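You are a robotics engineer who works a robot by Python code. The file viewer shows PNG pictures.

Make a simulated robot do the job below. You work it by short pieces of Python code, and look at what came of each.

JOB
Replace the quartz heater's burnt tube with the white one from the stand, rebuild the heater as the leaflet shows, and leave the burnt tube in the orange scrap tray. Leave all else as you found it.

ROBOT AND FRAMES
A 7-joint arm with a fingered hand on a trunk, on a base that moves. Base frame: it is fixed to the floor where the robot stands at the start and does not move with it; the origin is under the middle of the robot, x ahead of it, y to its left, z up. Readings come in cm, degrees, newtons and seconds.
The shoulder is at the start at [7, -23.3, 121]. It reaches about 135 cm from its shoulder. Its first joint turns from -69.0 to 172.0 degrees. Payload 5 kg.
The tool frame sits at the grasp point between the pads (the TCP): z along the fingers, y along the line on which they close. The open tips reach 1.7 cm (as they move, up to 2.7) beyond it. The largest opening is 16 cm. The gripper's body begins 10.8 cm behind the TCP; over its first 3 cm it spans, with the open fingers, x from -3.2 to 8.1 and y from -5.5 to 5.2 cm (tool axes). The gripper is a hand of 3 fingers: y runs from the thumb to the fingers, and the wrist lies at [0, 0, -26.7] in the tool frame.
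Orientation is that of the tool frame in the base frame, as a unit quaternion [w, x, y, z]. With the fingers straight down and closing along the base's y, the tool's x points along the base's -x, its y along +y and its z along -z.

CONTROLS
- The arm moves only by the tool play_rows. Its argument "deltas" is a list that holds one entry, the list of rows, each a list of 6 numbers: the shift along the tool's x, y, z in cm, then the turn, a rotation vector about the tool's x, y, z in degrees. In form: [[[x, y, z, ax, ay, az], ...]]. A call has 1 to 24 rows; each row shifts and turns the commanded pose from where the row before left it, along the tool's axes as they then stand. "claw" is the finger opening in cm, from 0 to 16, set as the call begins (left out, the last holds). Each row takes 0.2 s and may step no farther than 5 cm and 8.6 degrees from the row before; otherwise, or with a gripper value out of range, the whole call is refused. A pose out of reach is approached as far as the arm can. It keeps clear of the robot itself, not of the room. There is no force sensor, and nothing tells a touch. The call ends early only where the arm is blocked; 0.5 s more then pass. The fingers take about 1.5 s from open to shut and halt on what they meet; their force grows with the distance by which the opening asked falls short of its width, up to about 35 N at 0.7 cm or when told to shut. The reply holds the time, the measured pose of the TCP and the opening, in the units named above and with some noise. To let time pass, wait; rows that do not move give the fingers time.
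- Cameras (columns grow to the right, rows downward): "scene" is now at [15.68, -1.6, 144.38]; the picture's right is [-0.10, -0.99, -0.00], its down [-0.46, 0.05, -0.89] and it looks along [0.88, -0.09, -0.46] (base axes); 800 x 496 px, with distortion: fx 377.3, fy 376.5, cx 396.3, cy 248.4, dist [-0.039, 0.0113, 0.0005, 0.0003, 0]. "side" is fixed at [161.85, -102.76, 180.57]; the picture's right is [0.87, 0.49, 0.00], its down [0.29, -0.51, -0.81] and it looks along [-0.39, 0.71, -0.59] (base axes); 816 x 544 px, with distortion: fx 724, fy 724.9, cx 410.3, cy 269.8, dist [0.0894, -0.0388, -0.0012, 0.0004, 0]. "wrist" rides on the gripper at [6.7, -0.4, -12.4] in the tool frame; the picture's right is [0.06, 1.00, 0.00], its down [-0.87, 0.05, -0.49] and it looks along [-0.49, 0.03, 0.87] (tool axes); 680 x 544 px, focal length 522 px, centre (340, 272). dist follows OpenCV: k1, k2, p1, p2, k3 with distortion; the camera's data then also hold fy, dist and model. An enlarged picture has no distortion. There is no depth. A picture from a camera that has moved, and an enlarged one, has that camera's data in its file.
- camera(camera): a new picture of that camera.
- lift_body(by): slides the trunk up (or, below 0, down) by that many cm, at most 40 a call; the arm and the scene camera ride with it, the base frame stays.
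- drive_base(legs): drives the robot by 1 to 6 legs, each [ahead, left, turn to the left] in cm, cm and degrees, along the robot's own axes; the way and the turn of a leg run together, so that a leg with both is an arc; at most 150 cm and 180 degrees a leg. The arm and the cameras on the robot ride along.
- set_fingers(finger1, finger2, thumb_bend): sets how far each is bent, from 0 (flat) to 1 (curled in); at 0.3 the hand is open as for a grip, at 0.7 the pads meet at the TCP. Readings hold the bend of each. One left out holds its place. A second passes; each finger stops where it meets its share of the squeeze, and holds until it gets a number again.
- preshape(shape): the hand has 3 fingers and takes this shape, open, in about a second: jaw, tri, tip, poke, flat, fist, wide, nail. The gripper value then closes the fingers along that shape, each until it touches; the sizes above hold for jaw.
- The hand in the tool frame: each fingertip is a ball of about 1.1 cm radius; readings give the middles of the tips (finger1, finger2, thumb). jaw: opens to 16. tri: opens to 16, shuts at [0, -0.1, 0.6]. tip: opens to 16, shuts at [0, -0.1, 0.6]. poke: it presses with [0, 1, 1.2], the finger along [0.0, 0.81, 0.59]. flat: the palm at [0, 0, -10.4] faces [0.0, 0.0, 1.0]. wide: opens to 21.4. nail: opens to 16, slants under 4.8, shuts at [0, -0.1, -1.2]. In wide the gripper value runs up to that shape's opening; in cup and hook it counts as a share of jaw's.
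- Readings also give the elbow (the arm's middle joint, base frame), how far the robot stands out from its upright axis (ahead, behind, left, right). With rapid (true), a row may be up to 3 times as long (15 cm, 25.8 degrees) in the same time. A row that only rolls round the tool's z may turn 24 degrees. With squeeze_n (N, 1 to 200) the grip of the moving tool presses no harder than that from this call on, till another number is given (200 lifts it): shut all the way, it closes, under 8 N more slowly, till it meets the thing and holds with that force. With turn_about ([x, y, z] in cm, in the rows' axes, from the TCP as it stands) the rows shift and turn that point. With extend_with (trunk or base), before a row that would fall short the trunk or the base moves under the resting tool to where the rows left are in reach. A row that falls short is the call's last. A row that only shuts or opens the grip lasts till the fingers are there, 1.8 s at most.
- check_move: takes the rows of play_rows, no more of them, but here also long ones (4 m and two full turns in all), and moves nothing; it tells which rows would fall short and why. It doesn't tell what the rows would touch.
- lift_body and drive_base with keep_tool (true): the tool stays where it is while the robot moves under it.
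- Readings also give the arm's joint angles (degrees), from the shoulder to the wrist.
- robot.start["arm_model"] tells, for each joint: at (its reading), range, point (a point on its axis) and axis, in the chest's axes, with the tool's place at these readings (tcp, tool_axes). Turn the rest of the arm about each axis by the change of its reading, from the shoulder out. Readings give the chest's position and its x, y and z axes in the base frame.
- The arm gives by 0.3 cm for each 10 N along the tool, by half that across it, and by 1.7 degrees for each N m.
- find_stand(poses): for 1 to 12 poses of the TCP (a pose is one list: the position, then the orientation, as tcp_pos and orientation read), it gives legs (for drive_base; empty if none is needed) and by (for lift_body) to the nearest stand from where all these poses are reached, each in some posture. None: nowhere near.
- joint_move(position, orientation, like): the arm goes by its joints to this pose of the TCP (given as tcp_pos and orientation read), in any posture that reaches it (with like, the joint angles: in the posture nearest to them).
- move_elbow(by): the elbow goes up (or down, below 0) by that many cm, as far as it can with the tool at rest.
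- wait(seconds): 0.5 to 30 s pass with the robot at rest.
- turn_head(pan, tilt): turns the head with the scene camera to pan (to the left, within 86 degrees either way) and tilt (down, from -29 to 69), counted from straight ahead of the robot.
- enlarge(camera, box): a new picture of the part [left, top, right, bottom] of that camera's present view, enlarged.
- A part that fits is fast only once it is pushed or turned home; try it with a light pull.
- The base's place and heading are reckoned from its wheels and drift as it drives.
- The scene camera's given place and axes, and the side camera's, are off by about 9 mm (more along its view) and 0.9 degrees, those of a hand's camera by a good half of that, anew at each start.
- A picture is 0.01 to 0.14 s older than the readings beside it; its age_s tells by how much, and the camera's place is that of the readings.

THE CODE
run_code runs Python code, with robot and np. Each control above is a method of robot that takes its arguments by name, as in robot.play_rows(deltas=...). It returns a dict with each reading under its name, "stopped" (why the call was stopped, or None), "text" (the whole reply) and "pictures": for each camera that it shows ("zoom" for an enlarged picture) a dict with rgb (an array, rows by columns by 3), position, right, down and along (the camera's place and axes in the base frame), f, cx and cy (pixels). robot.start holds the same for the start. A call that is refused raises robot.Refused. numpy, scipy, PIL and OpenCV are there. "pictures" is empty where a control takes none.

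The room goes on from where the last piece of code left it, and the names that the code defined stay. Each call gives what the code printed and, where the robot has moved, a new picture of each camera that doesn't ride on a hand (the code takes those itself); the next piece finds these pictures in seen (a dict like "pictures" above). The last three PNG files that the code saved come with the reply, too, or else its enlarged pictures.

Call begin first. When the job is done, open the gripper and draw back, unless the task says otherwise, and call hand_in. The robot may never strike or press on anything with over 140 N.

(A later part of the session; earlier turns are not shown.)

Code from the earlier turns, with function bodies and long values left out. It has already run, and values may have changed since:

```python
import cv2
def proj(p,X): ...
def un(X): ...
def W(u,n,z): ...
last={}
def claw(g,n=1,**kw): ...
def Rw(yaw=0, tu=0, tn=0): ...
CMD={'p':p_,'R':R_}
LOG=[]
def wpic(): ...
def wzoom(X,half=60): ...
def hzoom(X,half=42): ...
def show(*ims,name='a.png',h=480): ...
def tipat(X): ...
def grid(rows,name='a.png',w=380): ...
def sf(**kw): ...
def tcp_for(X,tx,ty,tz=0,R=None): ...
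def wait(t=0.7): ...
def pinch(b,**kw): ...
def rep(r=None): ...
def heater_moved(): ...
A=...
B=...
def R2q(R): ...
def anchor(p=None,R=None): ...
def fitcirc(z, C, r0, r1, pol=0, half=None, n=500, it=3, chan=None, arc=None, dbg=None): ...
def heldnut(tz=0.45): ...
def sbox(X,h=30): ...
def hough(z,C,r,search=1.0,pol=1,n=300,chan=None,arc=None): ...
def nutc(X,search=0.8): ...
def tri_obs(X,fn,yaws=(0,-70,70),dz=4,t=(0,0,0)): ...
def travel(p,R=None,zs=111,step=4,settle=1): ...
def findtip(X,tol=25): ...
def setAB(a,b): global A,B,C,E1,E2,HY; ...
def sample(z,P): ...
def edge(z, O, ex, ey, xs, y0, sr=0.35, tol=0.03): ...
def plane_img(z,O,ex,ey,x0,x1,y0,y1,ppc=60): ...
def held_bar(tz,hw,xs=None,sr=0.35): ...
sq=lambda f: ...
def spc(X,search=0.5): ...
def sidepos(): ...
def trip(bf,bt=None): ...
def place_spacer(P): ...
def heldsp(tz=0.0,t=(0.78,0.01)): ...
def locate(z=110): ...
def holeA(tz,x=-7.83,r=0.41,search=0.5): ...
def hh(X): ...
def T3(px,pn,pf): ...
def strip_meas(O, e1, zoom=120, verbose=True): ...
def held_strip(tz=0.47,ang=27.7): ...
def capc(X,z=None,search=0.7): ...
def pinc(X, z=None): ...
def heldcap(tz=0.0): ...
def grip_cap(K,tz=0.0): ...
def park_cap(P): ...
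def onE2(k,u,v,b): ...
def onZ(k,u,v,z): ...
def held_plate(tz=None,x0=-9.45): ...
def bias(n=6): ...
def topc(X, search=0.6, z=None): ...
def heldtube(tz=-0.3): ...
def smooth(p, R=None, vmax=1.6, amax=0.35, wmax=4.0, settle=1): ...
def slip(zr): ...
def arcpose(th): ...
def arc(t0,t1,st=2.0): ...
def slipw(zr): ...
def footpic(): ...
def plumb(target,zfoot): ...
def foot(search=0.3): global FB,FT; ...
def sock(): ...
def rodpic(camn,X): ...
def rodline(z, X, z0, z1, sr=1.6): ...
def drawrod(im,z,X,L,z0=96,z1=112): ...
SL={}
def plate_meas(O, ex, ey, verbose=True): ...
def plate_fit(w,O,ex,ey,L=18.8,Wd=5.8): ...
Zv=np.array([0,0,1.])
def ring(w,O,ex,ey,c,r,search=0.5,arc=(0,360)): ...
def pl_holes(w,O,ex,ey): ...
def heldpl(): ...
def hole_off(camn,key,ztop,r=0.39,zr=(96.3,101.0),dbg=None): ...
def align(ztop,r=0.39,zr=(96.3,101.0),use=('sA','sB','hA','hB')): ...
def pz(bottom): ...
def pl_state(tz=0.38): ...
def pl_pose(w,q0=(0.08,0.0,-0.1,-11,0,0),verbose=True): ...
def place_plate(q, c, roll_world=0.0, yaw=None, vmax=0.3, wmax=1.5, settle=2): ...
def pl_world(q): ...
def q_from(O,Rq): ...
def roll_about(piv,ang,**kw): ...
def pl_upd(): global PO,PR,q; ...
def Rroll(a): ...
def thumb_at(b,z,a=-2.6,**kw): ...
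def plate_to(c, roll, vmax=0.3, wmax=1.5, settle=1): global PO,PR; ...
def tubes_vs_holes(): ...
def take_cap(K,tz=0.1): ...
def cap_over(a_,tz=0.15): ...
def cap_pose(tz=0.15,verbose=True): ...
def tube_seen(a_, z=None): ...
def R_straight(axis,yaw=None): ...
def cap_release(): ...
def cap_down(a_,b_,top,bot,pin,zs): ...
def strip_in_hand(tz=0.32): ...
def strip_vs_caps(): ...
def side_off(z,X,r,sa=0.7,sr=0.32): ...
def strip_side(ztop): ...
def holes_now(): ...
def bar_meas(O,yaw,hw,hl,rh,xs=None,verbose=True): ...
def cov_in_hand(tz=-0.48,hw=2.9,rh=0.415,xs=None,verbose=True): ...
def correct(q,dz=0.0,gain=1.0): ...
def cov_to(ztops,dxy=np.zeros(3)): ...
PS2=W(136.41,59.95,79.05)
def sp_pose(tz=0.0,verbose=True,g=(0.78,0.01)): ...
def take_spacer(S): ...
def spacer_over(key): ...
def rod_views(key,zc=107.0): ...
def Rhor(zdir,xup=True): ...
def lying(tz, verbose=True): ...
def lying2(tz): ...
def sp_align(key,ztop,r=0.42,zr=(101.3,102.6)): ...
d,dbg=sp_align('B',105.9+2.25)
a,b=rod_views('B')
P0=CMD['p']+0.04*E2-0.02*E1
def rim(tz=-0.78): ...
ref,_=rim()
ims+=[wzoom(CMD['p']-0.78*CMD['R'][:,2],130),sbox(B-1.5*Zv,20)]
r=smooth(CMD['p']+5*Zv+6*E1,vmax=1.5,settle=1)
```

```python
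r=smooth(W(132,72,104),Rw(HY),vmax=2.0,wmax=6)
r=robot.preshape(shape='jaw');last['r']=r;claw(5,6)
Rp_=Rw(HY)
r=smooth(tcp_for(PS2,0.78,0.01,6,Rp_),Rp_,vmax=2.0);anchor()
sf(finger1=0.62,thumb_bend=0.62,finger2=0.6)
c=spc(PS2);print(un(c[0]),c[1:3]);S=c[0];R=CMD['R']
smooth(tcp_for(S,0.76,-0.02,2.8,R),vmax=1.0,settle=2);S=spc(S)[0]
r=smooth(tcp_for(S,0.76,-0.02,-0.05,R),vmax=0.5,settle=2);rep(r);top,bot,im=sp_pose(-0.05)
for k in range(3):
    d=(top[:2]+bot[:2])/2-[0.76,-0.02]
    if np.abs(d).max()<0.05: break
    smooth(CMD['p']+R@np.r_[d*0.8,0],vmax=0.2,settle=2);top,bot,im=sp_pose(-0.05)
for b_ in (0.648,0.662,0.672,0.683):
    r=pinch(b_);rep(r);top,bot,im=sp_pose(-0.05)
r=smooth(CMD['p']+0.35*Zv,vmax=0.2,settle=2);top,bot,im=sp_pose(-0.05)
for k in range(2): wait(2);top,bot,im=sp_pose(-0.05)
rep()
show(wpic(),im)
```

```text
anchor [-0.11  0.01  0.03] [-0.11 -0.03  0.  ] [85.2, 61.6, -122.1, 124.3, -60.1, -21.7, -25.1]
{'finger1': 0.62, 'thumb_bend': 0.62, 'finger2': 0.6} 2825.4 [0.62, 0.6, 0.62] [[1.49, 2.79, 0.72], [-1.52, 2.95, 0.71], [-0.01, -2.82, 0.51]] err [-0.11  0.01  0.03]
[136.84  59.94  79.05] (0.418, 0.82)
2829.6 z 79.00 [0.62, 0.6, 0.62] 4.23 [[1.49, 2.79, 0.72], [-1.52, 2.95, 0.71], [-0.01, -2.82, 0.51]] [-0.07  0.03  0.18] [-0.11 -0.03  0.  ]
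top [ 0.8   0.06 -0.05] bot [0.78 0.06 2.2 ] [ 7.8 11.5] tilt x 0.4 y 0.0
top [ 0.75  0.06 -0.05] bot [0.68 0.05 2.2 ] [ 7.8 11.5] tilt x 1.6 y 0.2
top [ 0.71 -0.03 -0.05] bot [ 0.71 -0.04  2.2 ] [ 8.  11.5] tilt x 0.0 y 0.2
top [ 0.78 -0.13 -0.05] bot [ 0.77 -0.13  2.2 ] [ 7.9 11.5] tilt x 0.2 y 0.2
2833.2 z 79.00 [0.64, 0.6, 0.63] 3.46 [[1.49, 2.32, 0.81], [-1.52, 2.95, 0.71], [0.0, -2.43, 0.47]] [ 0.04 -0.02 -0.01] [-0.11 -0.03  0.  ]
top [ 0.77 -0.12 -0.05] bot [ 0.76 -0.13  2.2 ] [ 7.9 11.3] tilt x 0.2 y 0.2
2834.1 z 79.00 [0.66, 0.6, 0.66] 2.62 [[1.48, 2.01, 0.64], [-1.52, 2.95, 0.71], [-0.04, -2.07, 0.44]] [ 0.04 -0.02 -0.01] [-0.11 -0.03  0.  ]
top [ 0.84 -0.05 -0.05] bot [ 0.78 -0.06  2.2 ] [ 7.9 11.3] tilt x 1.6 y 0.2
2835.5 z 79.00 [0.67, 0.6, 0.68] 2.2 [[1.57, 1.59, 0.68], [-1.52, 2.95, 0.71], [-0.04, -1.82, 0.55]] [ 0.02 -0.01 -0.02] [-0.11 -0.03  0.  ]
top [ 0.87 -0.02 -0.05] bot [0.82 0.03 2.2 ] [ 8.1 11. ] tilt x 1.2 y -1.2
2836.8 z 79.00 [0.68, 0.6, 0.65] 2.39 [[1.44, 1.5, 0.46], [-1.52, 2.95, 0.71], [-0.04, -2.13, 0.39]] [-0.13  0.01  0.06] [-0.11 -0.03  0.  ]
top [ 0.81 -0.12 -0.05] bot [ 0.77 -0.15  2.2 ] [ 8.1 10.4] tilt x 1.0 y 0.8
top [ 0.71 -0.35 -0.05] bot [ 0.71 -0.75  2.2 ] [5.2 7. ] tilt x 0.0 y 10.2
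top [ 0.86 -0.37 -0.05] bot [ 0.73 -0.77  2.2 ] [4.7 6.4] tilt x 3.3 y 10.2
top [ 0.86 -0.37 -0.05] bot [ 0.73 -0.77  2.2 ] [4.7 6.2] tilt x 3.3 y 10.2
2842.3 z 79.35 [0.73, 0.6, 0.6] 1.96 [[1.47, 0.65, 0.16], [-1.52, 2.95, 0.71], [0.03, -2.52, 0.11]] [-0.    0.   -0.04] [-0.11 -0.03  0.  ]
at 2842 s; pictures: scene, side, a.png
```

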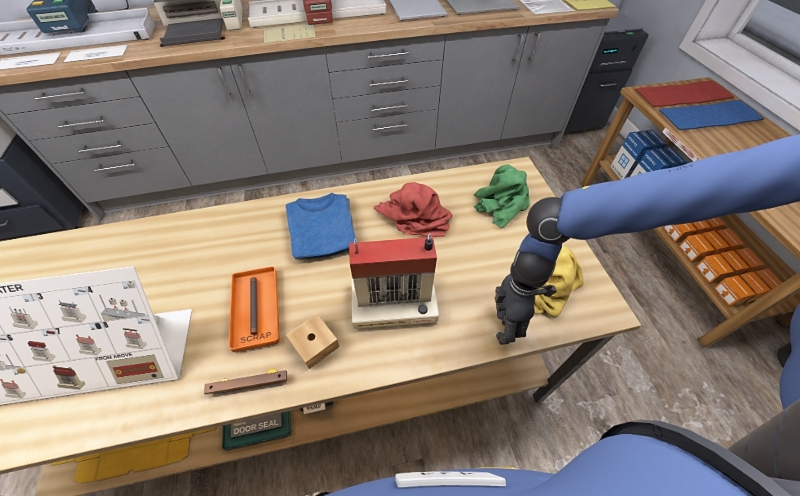

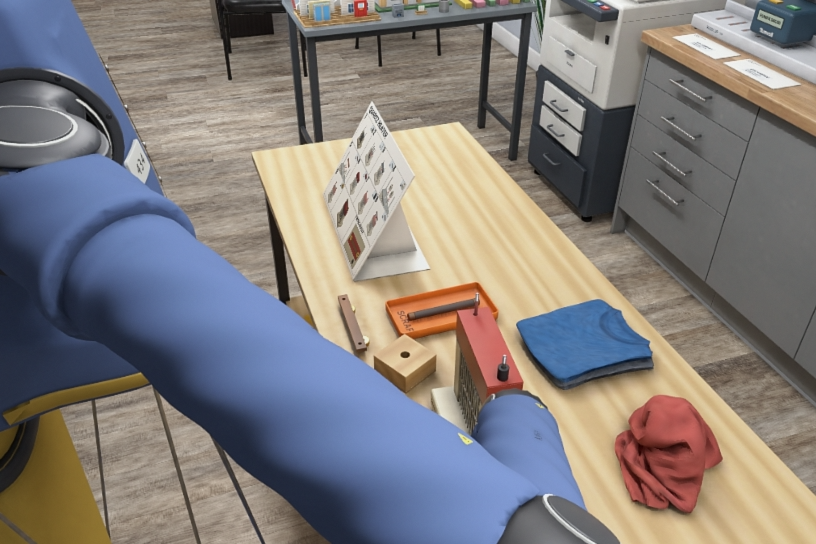

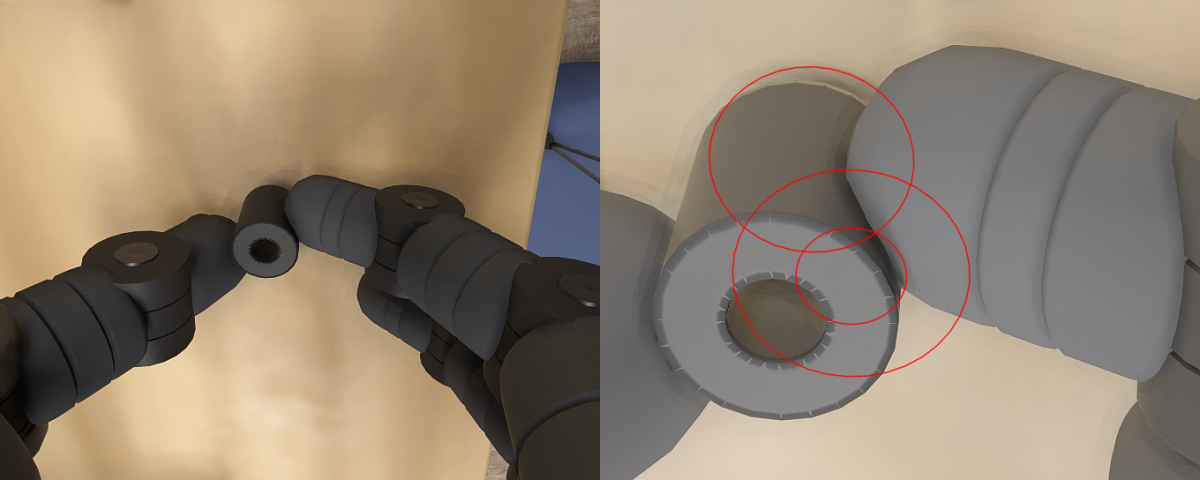

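```python
def sp_fit(g,tz0,verbose=True):
    R=CMD['R'];X=CMD['p']+R@np.array([g[0],g[1],tz0]);z=wzoom(X+0.8*R[:,2],75);x,y=R[:,0],R[:,1]
    z2=dict(z);z2['rgb']=(np.sqrt(z['rgb']/255.)*255).astype(np.uint8)
    c0,s=ring(z2,X,x,y,(0,0),0.42,0.4)
    best=max(((ring(z2,X,x,y,c0,rr,0.06,arc=(95,250))[1],rr) for rr in np.arange(0.85,0.96,0.01)))
    cb,s2=ring(z2,X+2.25*R[:,2],x,y,c0,0.9,0.45,arc=(-75,15))
    top=np.array([g[0]+c0[0],g[1]+c0[1],tz0]);bot=np.array([g[0]+cb[0],g[1]+cb[1],tz0+2.25])
    if verbose: print('top',top.round(2),'r %.2f'%best[1],'bot',bot.round(2),np.round([s,s2],1),'tilt x %.1f y %.1f'%tuple(np.degrees((top-bot)[:2]/2.25)))
    im=z2['rgb'].copy();th=np.radians(np.arange(0,361,10))
    for c,r in ((top,0.42),(top,0.9),(bot,0.9)):
        P=CMD['p']+R@c+r*np.cos(th)[:,None]*x+r*np.sin(th)[:,None]*y;cv2.polylines(im,[(proj(z,P)*16).astype(np.int32)],True,(255,0,0),1,cv2.LINE_AA,4)
    return top,bot,im,s
top,bot,im,s=sp_fit((0.7,-0.95),-0.45)
r=smooth(CMD['p']+W(0,2,0.6),vmax=0.8,settle=1);top,bot,im,s=sp_fit(top[:2],-0.45);rep()
r=smooth(CMD['p']+W(-2,10,0.5),vmax=1.8,settle=1);top,bot,im,s=sp_fit(top[:2],-0.45);rep()
show(wpic(),im,hzoom(CMD['p'],18))
```

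```text
top [ 0.68 -0.9  -0.45] r 0.86 bot [ 0.77 -0.88  1.8 ] [8.5 9.4] tilt x -2.1 y -0.5
top [ 0.7  -0.9  -0.45] r 0.86 bot [ 0.76 -0.83  1.8 ] [ 8.6 11. ] tilt x -1.5 y -1.7
2843.7 z 79.95 [0.73, 0.6, 0.6] 1.96 [[1.47, 0.65, 0.16], [-1.52, 2.95, 0.71], [0.03, -2.52, 0.11]] [-0.03 -0.09  0.09] [-0.11 -0.03  0.  ]
top [ 0.65 -0.92 -0.45] r 0.86 bot [ 0.75 -0.85  1.8 ] [ 8.9 10.7] tilt x -2.5 y -1.7
2846.7 z 80.45 [0.73, 0.6, 0.6] 1.96 [[1.47, 0.65, 0.16], [-1.52, 2.95, 0.71], [0.03, -2.52, 0.11]] [-0.06  0.03  0.03] [-0.11 -0.03  0.  ]
at 2847 s; pictures: scene, side, a.png
```

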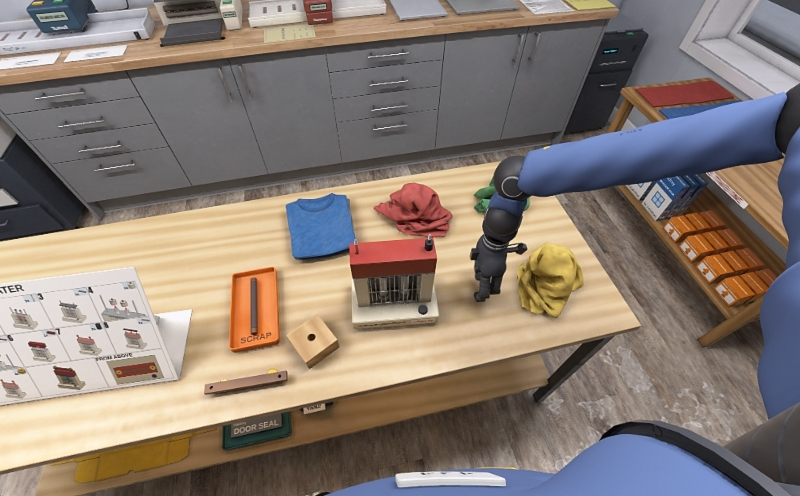

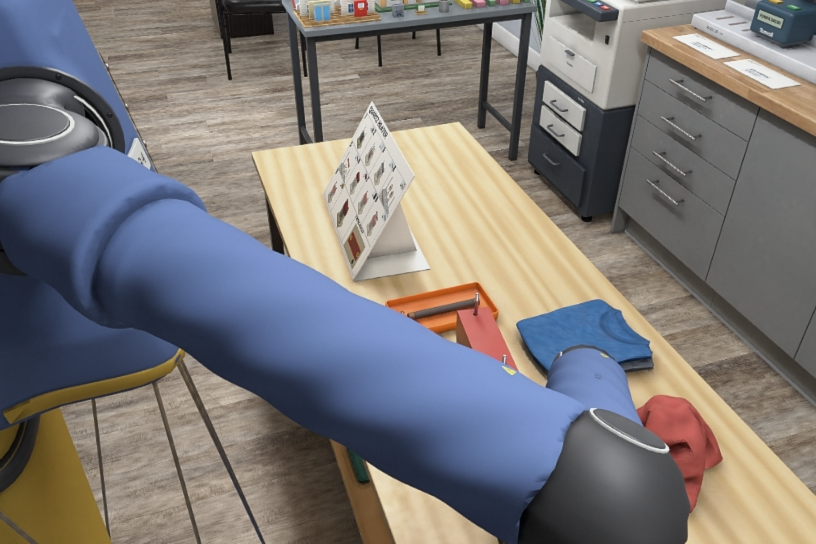

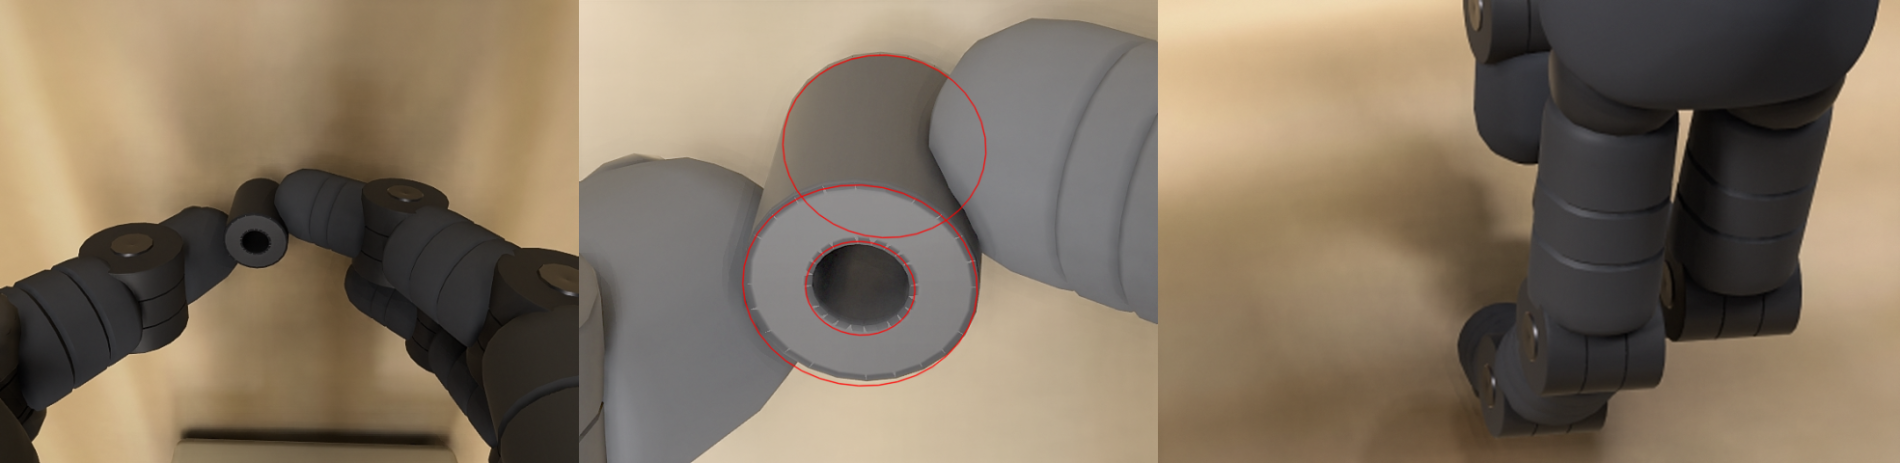

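```python
def chk():
    global top,bot,im
    top,bot,im,s=sp_fit(top[:2],-0.45);assert s>6.3,'lost?'
r=smooth(W(131,76,96),vmax=2.0);chk()
r=smooth(W(128,75,111),vmax=2.0);chk()
Rs_=R_straight((bot-top)*[0.7,0.8,1])
r=smooth(np.r_[A[:2],109.3]-Rs_@bot,Rs_,vmax=2.0,settle=1);anchor();chk()
T=tipat(A);print('tip',None if T is None else hh(T),'model',hh(A),'err',un(LOG[-1][:3]))
T=A if T is None else T
r=smooth(np.r_[T[:2],106.0]-Rs_@bot,Rs_,vmax=0.6,settle=3);rep(r);chk()
a,b=rod_views('A')
grid([[im,wzoom(A+0.5*Zv,90)],[a,b]],w=700)
```

```text
top [ 0.65 -0.9  -0.45] r 0.85 bot [ 0.74 -0.85  1.8 ] [ 9.2 13.1] tilt x -2.3 y -1.3
top [ 0.64 -0.91 -0.45] r 0.87 bot [ 0.74 -0.85  1.8 ] [ 9.3 14.1] tilt x -2.5 y -1.5
anchor [ 0.06  0.03 -0.04] [ 0.17  0.23 -0.15] [104.9, 25.5, -108.2, 120.1, -71.7, 3.9, 10.8]
top [ 0.65 -0.91 -0.45] r 0.85 bot [ 0.74 -0.86  1.8 ] [10.6 14.3] tilt x -2.3 y -1.1
tip [ -7.8   -0.13 105.46] model [ -7.8    0.   105.46] err [ 0.06  0.03 -0.04]
2864.0 z 107.80 [0.73, 0.6, 0.6] 1.96 [[1.47, 0.65, 0.16], [-1.52, 2.95, 0.71], [0.03, -2.52, 0.11]] [-0.    0.   -0.11] [ 0.14  0.22 -0.15]
top [ 0.65 -0.92 -0.45] r 0.89 bot [ 0.74 -0.86  1.8 ] [10.2 12.3] tilt x -2.3 y -1.5
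at 2864 s; pictures: scene, side, a.png
```

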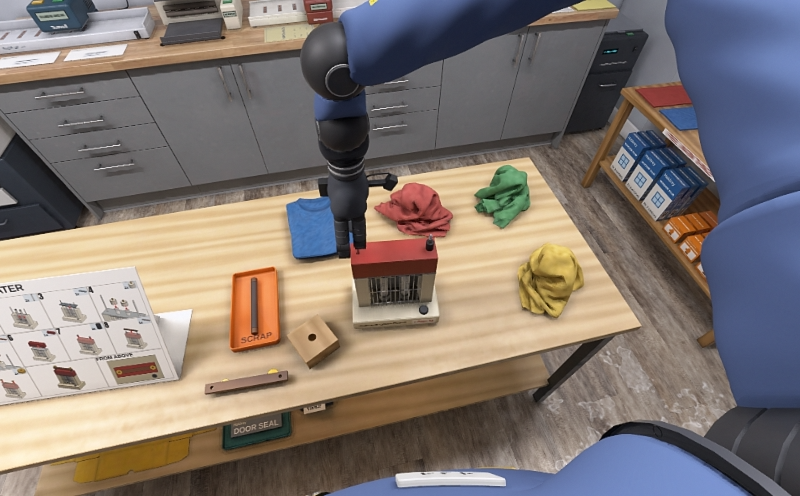

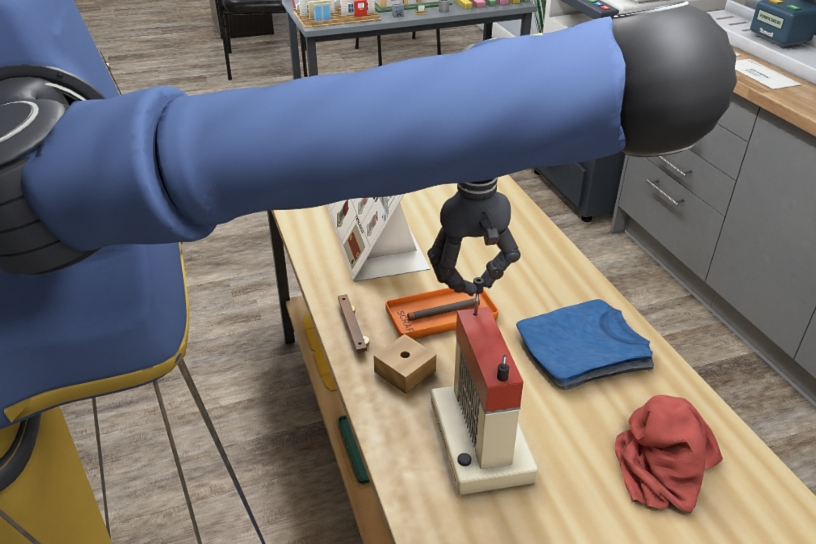

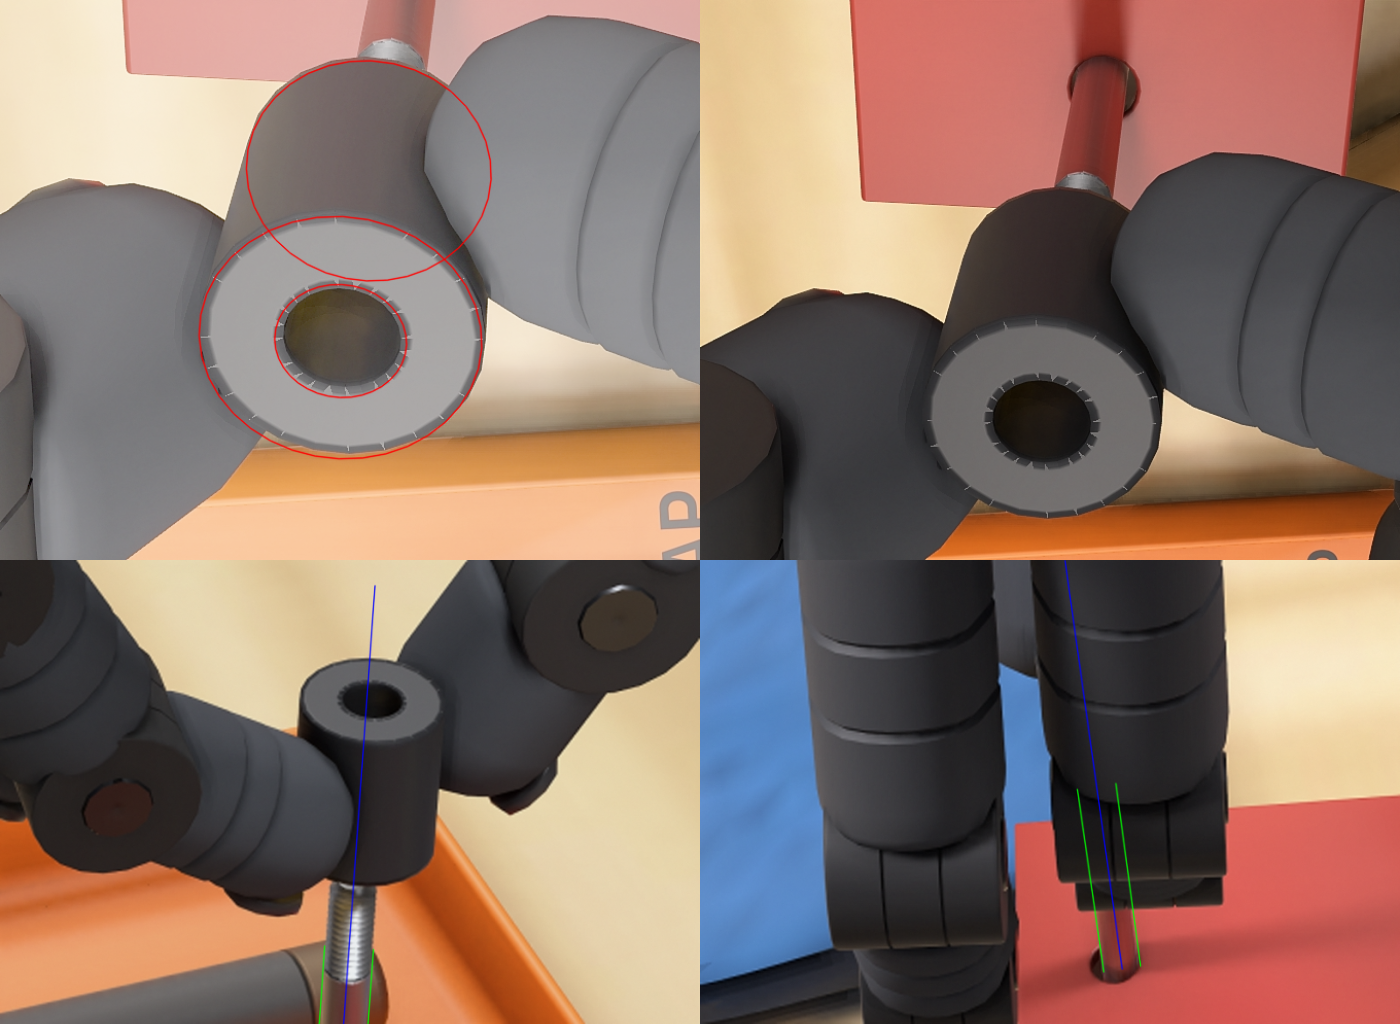

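```python
import inspect
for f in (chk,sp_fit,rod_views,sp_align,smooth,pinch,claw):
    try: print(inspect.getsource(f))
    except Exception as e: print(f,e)
print(T,top,bot,CMD)
```

```text
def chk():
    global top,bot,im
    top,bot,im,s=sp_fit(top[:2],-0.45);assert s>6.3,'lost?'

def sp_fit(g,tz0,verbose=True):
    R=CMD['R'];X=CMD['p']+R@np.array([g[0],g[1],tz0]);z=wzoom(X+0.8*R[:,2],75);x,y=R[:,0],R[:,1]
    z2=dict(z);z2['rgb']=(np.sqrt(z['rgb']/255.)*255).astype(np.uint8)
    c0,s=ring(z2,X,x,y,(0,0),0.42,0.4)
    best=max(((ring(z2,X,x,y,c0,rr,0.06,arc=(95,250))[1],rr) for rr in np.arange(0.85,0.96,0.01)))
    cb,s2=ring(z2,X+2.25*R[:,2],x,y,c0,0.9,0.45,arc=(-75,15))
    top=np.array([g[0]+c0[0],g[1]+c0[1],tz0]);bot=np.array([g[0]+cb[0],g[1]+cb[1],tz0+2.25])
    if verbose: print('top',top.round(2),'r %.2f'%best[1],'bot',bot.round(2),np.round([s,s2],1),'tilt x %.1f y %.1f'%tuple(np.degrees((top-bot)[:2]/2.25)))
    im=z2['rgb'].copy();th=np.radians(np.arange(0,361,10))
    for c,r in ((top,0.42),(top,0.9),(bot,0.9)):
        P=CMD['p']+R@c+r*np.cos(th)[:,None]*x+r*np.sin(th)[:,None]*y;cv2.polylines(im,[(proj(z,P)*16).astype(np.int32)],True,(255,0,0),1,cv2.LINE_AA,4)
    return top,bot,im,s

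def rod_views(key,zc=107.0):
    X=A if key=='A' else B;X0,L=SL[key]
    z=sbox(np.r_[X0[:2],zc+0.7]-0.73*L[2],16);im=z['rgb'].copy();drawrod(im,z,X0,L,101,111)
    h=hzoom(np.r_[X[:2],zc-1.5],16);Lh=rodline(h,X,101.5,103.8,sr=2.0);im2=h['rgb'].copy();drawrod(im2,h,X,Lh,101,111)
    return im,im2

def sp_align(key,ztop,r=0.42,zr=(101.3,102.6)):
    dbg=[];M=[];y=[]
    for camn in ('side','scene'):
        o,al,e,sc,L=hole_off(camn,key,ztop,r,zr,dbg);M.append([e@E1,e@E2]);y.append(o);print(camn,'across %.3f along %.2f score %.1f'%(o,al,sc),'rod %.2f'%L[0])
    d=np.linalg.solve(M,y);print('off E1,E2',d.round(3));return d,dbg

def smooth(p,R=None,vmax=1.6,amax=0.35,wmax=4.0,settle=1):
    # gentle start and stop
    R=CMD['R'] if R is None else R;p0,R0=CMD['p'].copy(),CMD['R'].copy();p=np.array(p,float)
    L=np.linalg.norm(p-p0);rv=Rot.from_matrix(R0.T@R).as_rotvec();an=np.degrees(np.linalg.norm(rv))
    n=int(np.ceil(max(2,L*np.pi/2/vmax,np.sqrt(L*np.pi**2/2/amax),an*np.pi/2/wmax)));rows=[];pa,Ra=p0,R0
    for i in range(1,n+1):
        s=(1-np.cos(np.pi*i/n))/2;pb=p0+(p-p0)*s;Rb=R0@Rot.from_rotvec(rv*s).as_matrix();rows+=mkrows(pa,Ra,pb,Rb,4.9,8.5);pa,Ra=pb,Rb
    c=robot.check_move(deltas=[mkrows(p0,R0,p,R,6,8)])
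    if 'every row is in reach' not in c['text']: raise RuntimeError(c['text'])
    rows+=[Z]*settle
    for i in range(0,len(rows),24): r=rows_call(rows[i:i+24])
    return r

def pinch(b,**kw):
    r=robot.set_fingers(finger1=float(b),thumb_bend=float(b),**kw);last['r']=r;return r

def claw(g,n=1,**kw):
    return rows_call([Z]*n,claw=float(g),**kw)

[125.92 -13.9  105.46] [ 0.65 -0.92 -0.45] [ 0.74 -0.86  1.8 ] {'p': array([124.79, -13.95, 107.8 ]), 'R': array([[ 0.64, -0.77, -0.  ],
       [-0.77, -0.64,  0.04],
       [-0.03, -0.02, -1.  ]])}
at 2864 s; pictures: none, as the robot has not moved
```

```python
T=T-0.08*E2-0.03*E1
smooth(np.r_[T[:2],105.75]-Rs_@bot,Rs_)
chk()
a,b=rod_views('A')
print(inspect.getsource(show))
show([im,a,b])
```

```text
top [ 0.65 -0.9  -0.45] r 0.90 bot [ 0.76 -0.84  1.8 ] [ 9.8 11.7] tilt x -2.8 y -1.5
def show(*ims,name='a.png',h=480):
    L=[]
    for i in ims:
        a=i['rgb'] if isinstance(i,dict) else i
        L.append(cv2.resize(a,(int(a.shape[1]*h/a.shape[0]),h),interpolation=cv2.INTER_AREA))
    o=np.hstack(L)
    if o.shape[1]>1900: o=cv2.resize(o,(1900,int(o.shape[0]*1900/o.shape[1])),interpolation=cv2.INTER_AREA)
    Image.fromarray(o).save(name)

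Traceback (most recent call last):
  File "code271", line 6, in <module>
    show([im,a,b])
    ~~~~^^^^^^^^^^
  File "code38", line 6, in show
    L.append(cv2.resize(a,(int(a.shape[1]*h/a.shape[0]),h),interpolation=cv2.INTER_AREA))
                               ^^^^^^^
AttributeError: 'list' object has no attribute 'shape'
at 2865 s; pictures: scene, side, 4824_zoom.png, 4826_zoom.png, 4828_zoom.png
```

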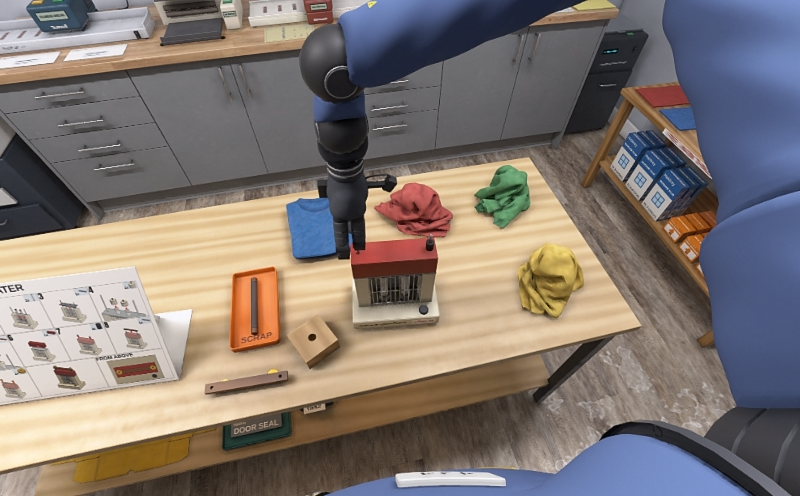

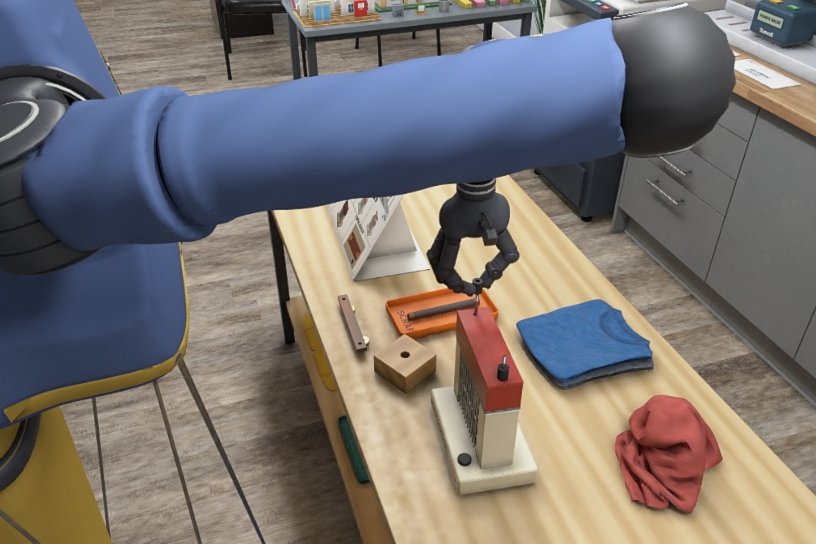

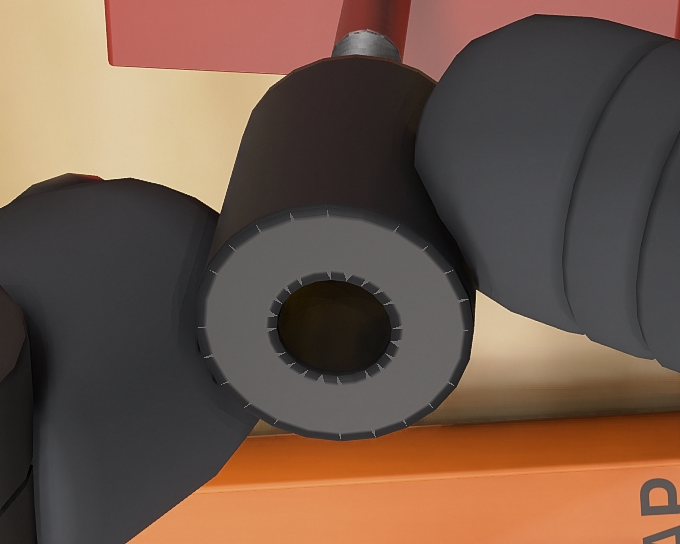

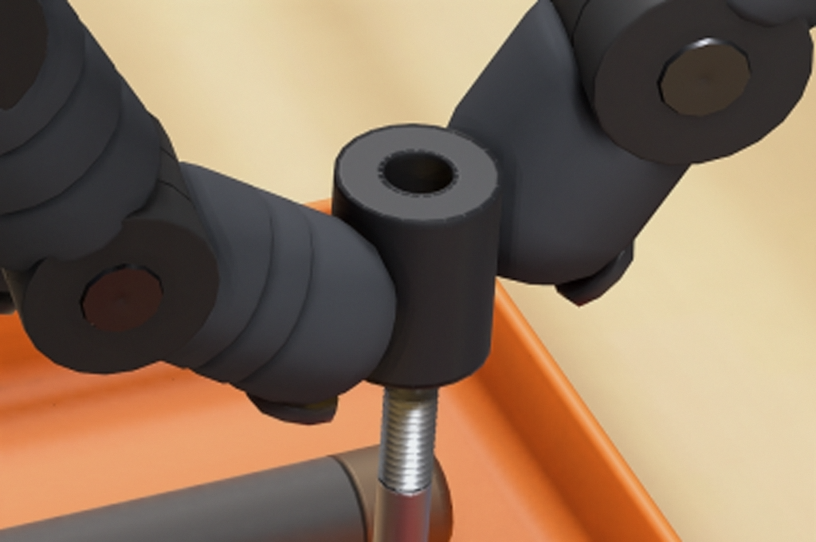

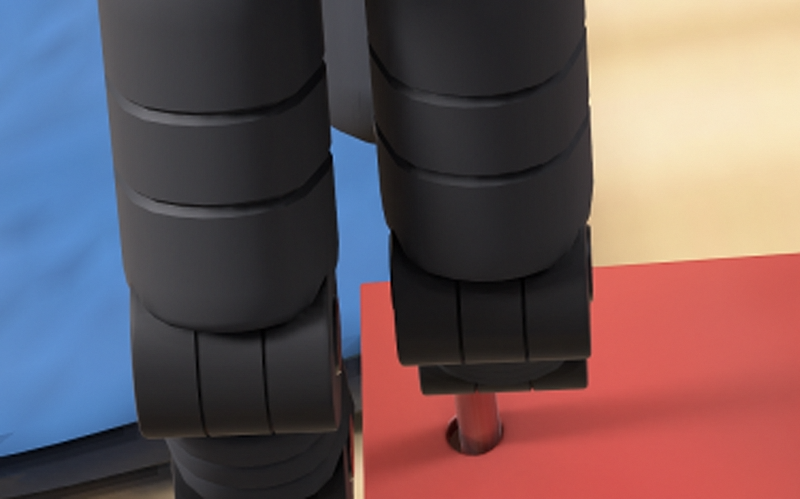

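```python
bot0=bot.copy();top0=top.copy()
for zb in (105.5,105.3,105.1,104.85):
    smooth(np.r_[T[:2],zb]-Rs_@bot0,Rs_)
    chk()
    if np.abs(top-top0).max()>0.12: print('shifted',zb);break
a,b=rod_views('A')
show(im,a,b)
```

```text
top [ 0.65 -0.9  -0.45] r 0.90 bot [ 0.74 -0.86  1.8 ] [10.1 11.9] tilt x -2.3 y -1.1
top [ 0.65 -0.91 -0.45] r 0.89 bot [ 0.74 -0.86  1.8 ] [ 9.9 11.4] tilt x -2.3 y -1.1
top [ 0.65 -0.9  -0.45] r 0.89 bot [ 0.75 -0.85  1.8 ] [ 9.9 10.9] tilt x -2.8 y -1.3
top [ 0.67 -0.91 -0.45] r 0.92 bot [ 0.72 -0.87  1.8 ] [10.  10.7] tilt x -1.3 y -0.9
at 2868 s; pictures: scene, side, a.png
```

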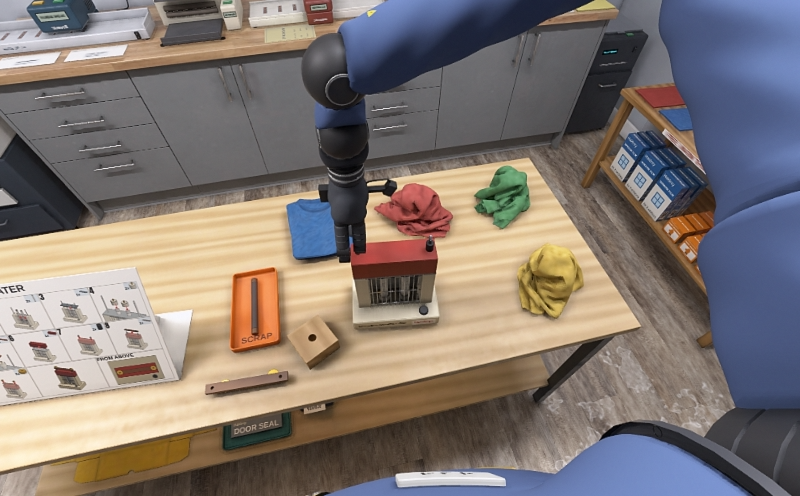

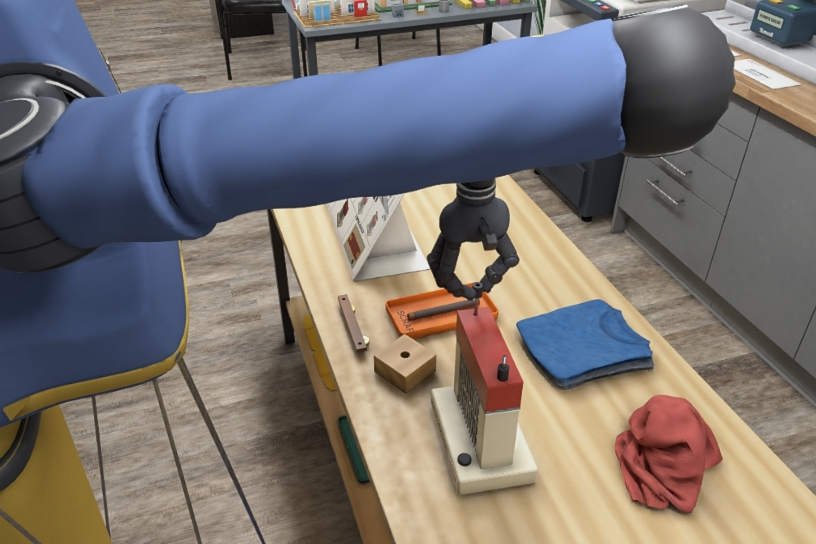

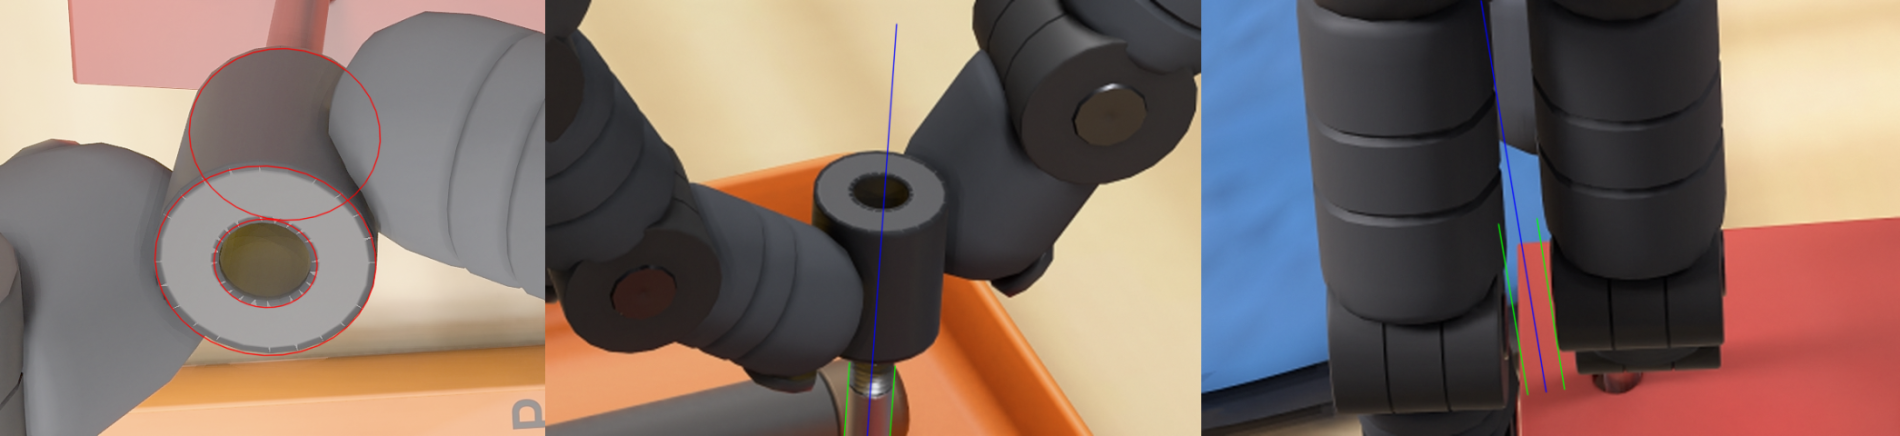

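```python
for zb in (104.55,104.25,104.0,103.75,103.45,103.1):
    smooth(np.r_[T[:2],zb]-Rs_@bot0,Rs_)
    chk()
    if np.abs(top-top0).max()>0.12: print('shifted',zb);break
a,b=rod_views('A',105.0)
show(im,a)
```

```text
top [ 0.67 -0.92 -0.45] r 0.92 bot [ 0.73 -0.86  1.8 ] [10.1 10.7] tilt x -1.3 y -1.5
top [ 0.66 -0.91 -0.45] r 0.88 bot [ 0.72 -0.89  1.8 ] [10.1 10.4] tilt x -1.5 y -0.7
top [ 0.66 -0.92 -0.45] r 0.88 bot [ 0.73 -0.88  1.8 ] [10.2 10.4] tilt x -1.7 y -0.9
top [ 0.67 -0.91 -0.45] r 0.88 bot [ 0.73 -0.88  1.8 ] [10.3 10.4] tilt x -1.5 y -0.7
top [ 0.67 -0.91 -0.45] r 0.88 bot [ 0.73 -0.88  1.8 ] [10.2 10.7] tilt x -1.7 y -0.9
top [ 0.7  -0.91 -0.45] r 0.88 bot [ 0.73 -0.87  1.8 ] [ 9.8 11. ] tilt x -0.9 y -0.9
at 2873 s; pictures: scene, side, a.png
```

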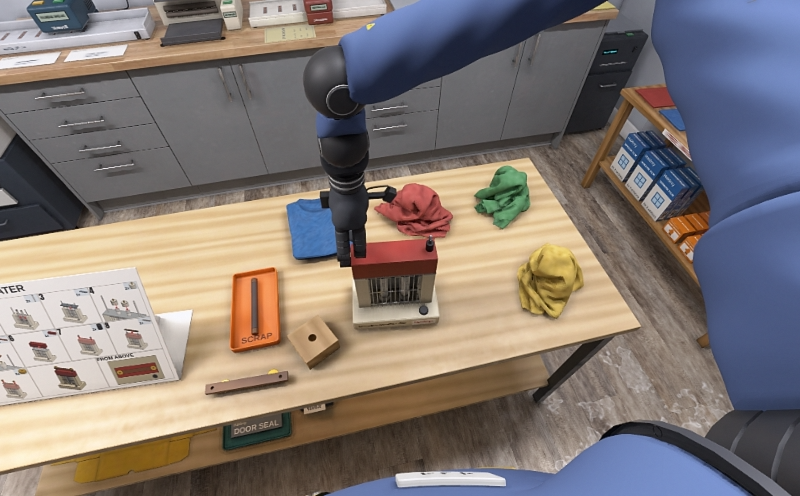

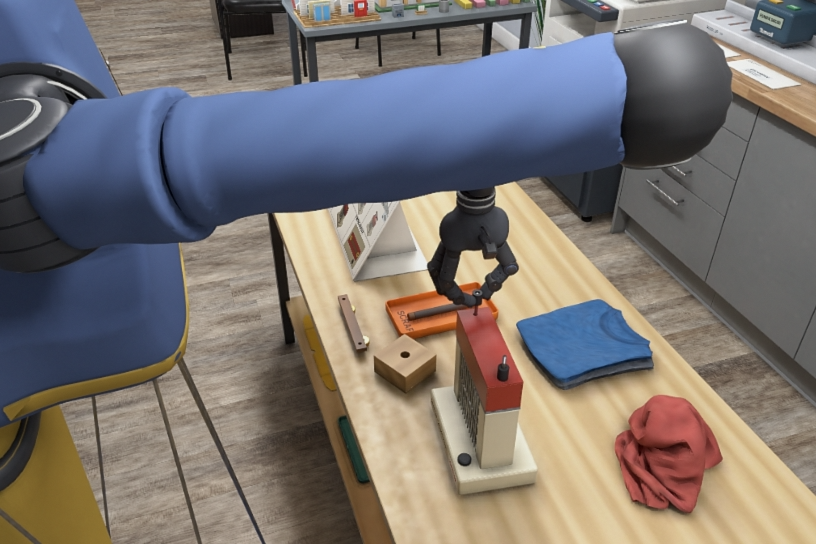

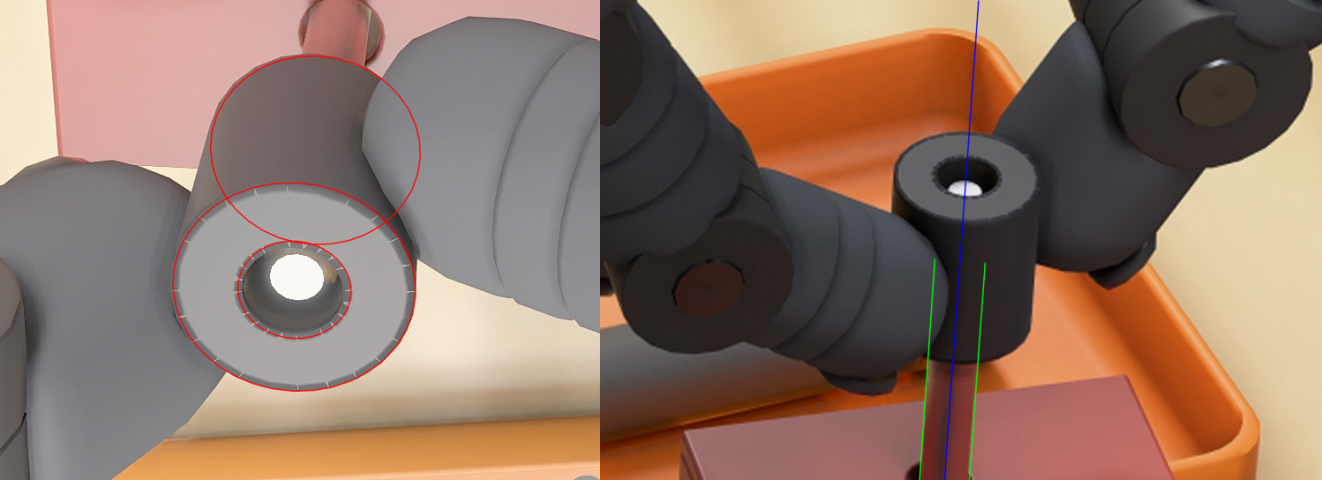

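```python
for zb in (102.7,102.2,101.7,101.3,101.0):
    smooth(np.r_[T[:2],zb]-Rs_@bot0,Rs_)
    print(zb,np.round(last['r']['tcp_pos']-CMD['p'],2))
w=wzoom(CMD['p']+Rs_@top0,75)
a=sbox(np.r_[SL['A'][0][:2],102.5],22)
show(w,a)
```

```text
102.7 [-0.12  0.09  0.1 ]
102.2 [-0.05  0.1   0.04]
101.7 [0.03 0.19 0.14]
101.3 [-0.02  0.18  0.11]
101.0 [-0.11  0.22  0.03]
at 2878 s; pictures: scene, side, a.png
```

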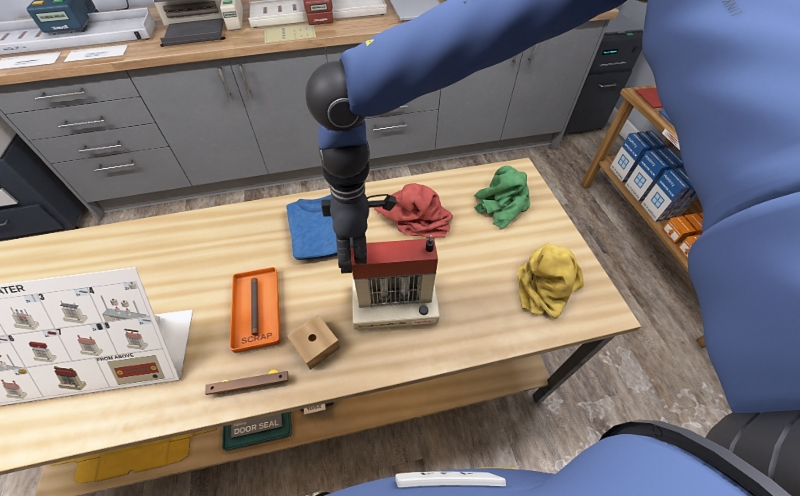

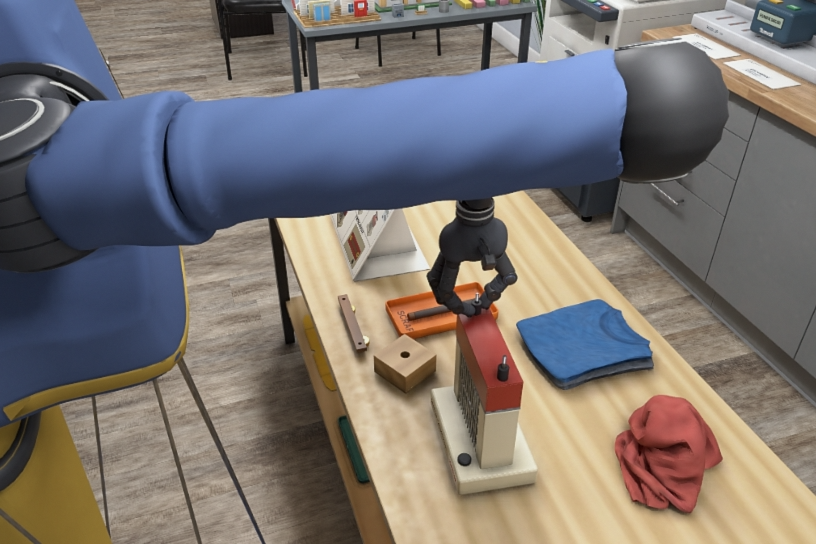

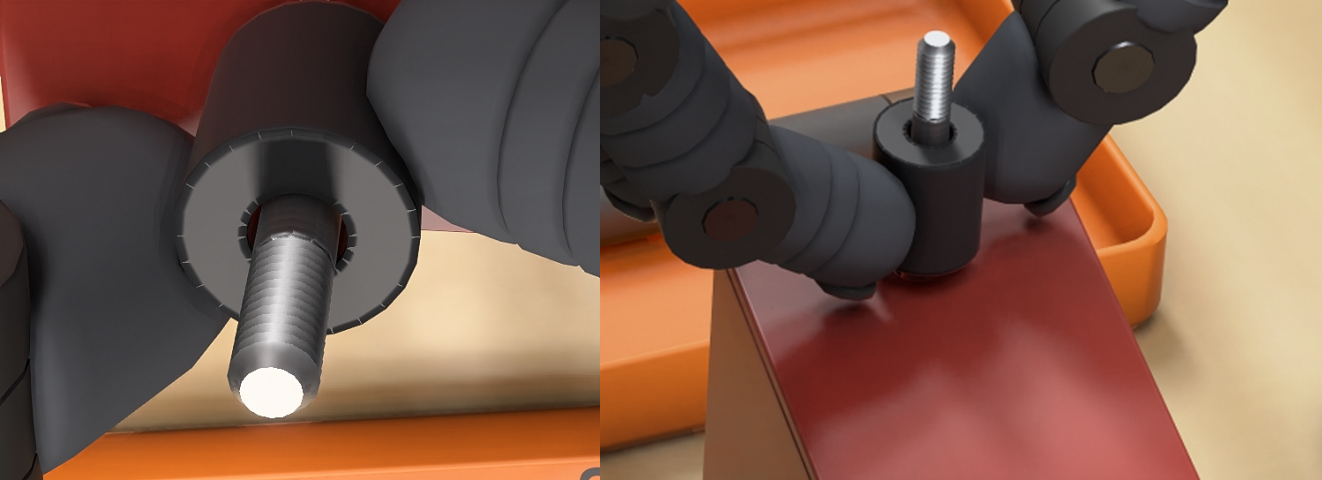

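```python
print(last['r']['text'])
r=robot.set_fingers(finger1=0.68,thumb_bend=0.575);last['r']=r
print(r['text'])
w=wzoom(CMD['p']+Rs_@top0,110)
a=sbox(np.r_[SL['A'][0][:2],102.5],22)
show(w,a)
```

```text
time: 2878.0
tcp_pos: [124.6, -13.73, 102.83]
orientation: [-0.018, 0.904, -0.428, -0.011]
finger_gap: 1.96
shape: fingers
bend: [0.73, 0.6, 0.6]
fingertips: [[1.47, 0.65, 0.16], [-1.52, 2.95, 0.71], [0.01, -2.54, 0.12]]
joint angles: [101.2, 23.4, -114.8, 118.0, -65.8, -2.1, 9.6]
elbow: [151.42, -43.58, 155.83]
joints allow a turn about the tool's z of: [160.0, -190.0]
trunk travel left (down, up): [-85.8, 8.2]
robot x, y, heading: [79.9, -57.66, 46.7]
stands out: [70.9, 28.0, 28.0, 51.8]
chest position: [80.72, -57.57, 146.87]
chest axes: [[0.6843, 0.7292, -0.0047], [-0.7292, 0.6843, 0.0028], [0.0052, 0.0015, 1.0]]
head pan, tilt: [-12.0, 52.0]
time: 2879.3
tcp_pos: [124.63, -13.81, 102.88]
orientation: [-0.018, 0.904, -0.428, -0.011]
finger_gap: 3.11
shape: fingers
bend: [0.71, 0.6, 0.57]
fingertips: [[1.52, 0.78, 0.51], [-1.52, 2.95, 0.71], [-0.07, -3.54, 0.48]]
joint angles: [101.1, 23.4, -114.8, 118.1, -65.8, -2.2, 9.7]
elbow: [151.57, -43.71, 155.66]
trunk travel left (down, up): [-85.8, 8.2]
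robot x, y, heading: [79.9, -57.66, 46.7]
stands out: [71.1, 28.0, 28.0, 51.8]
chest position: [80.73, -57.58, 146.87]
chest axes: [[0.6843, 0.7292, -0.0046], [-0.7292, 0.6843, 0.0029], [0.0053, 0.0014, 1.0]]
head pan, tilt: [-12.0, 52.0]
at 2879 s; pictures: scene, side, a.png
```

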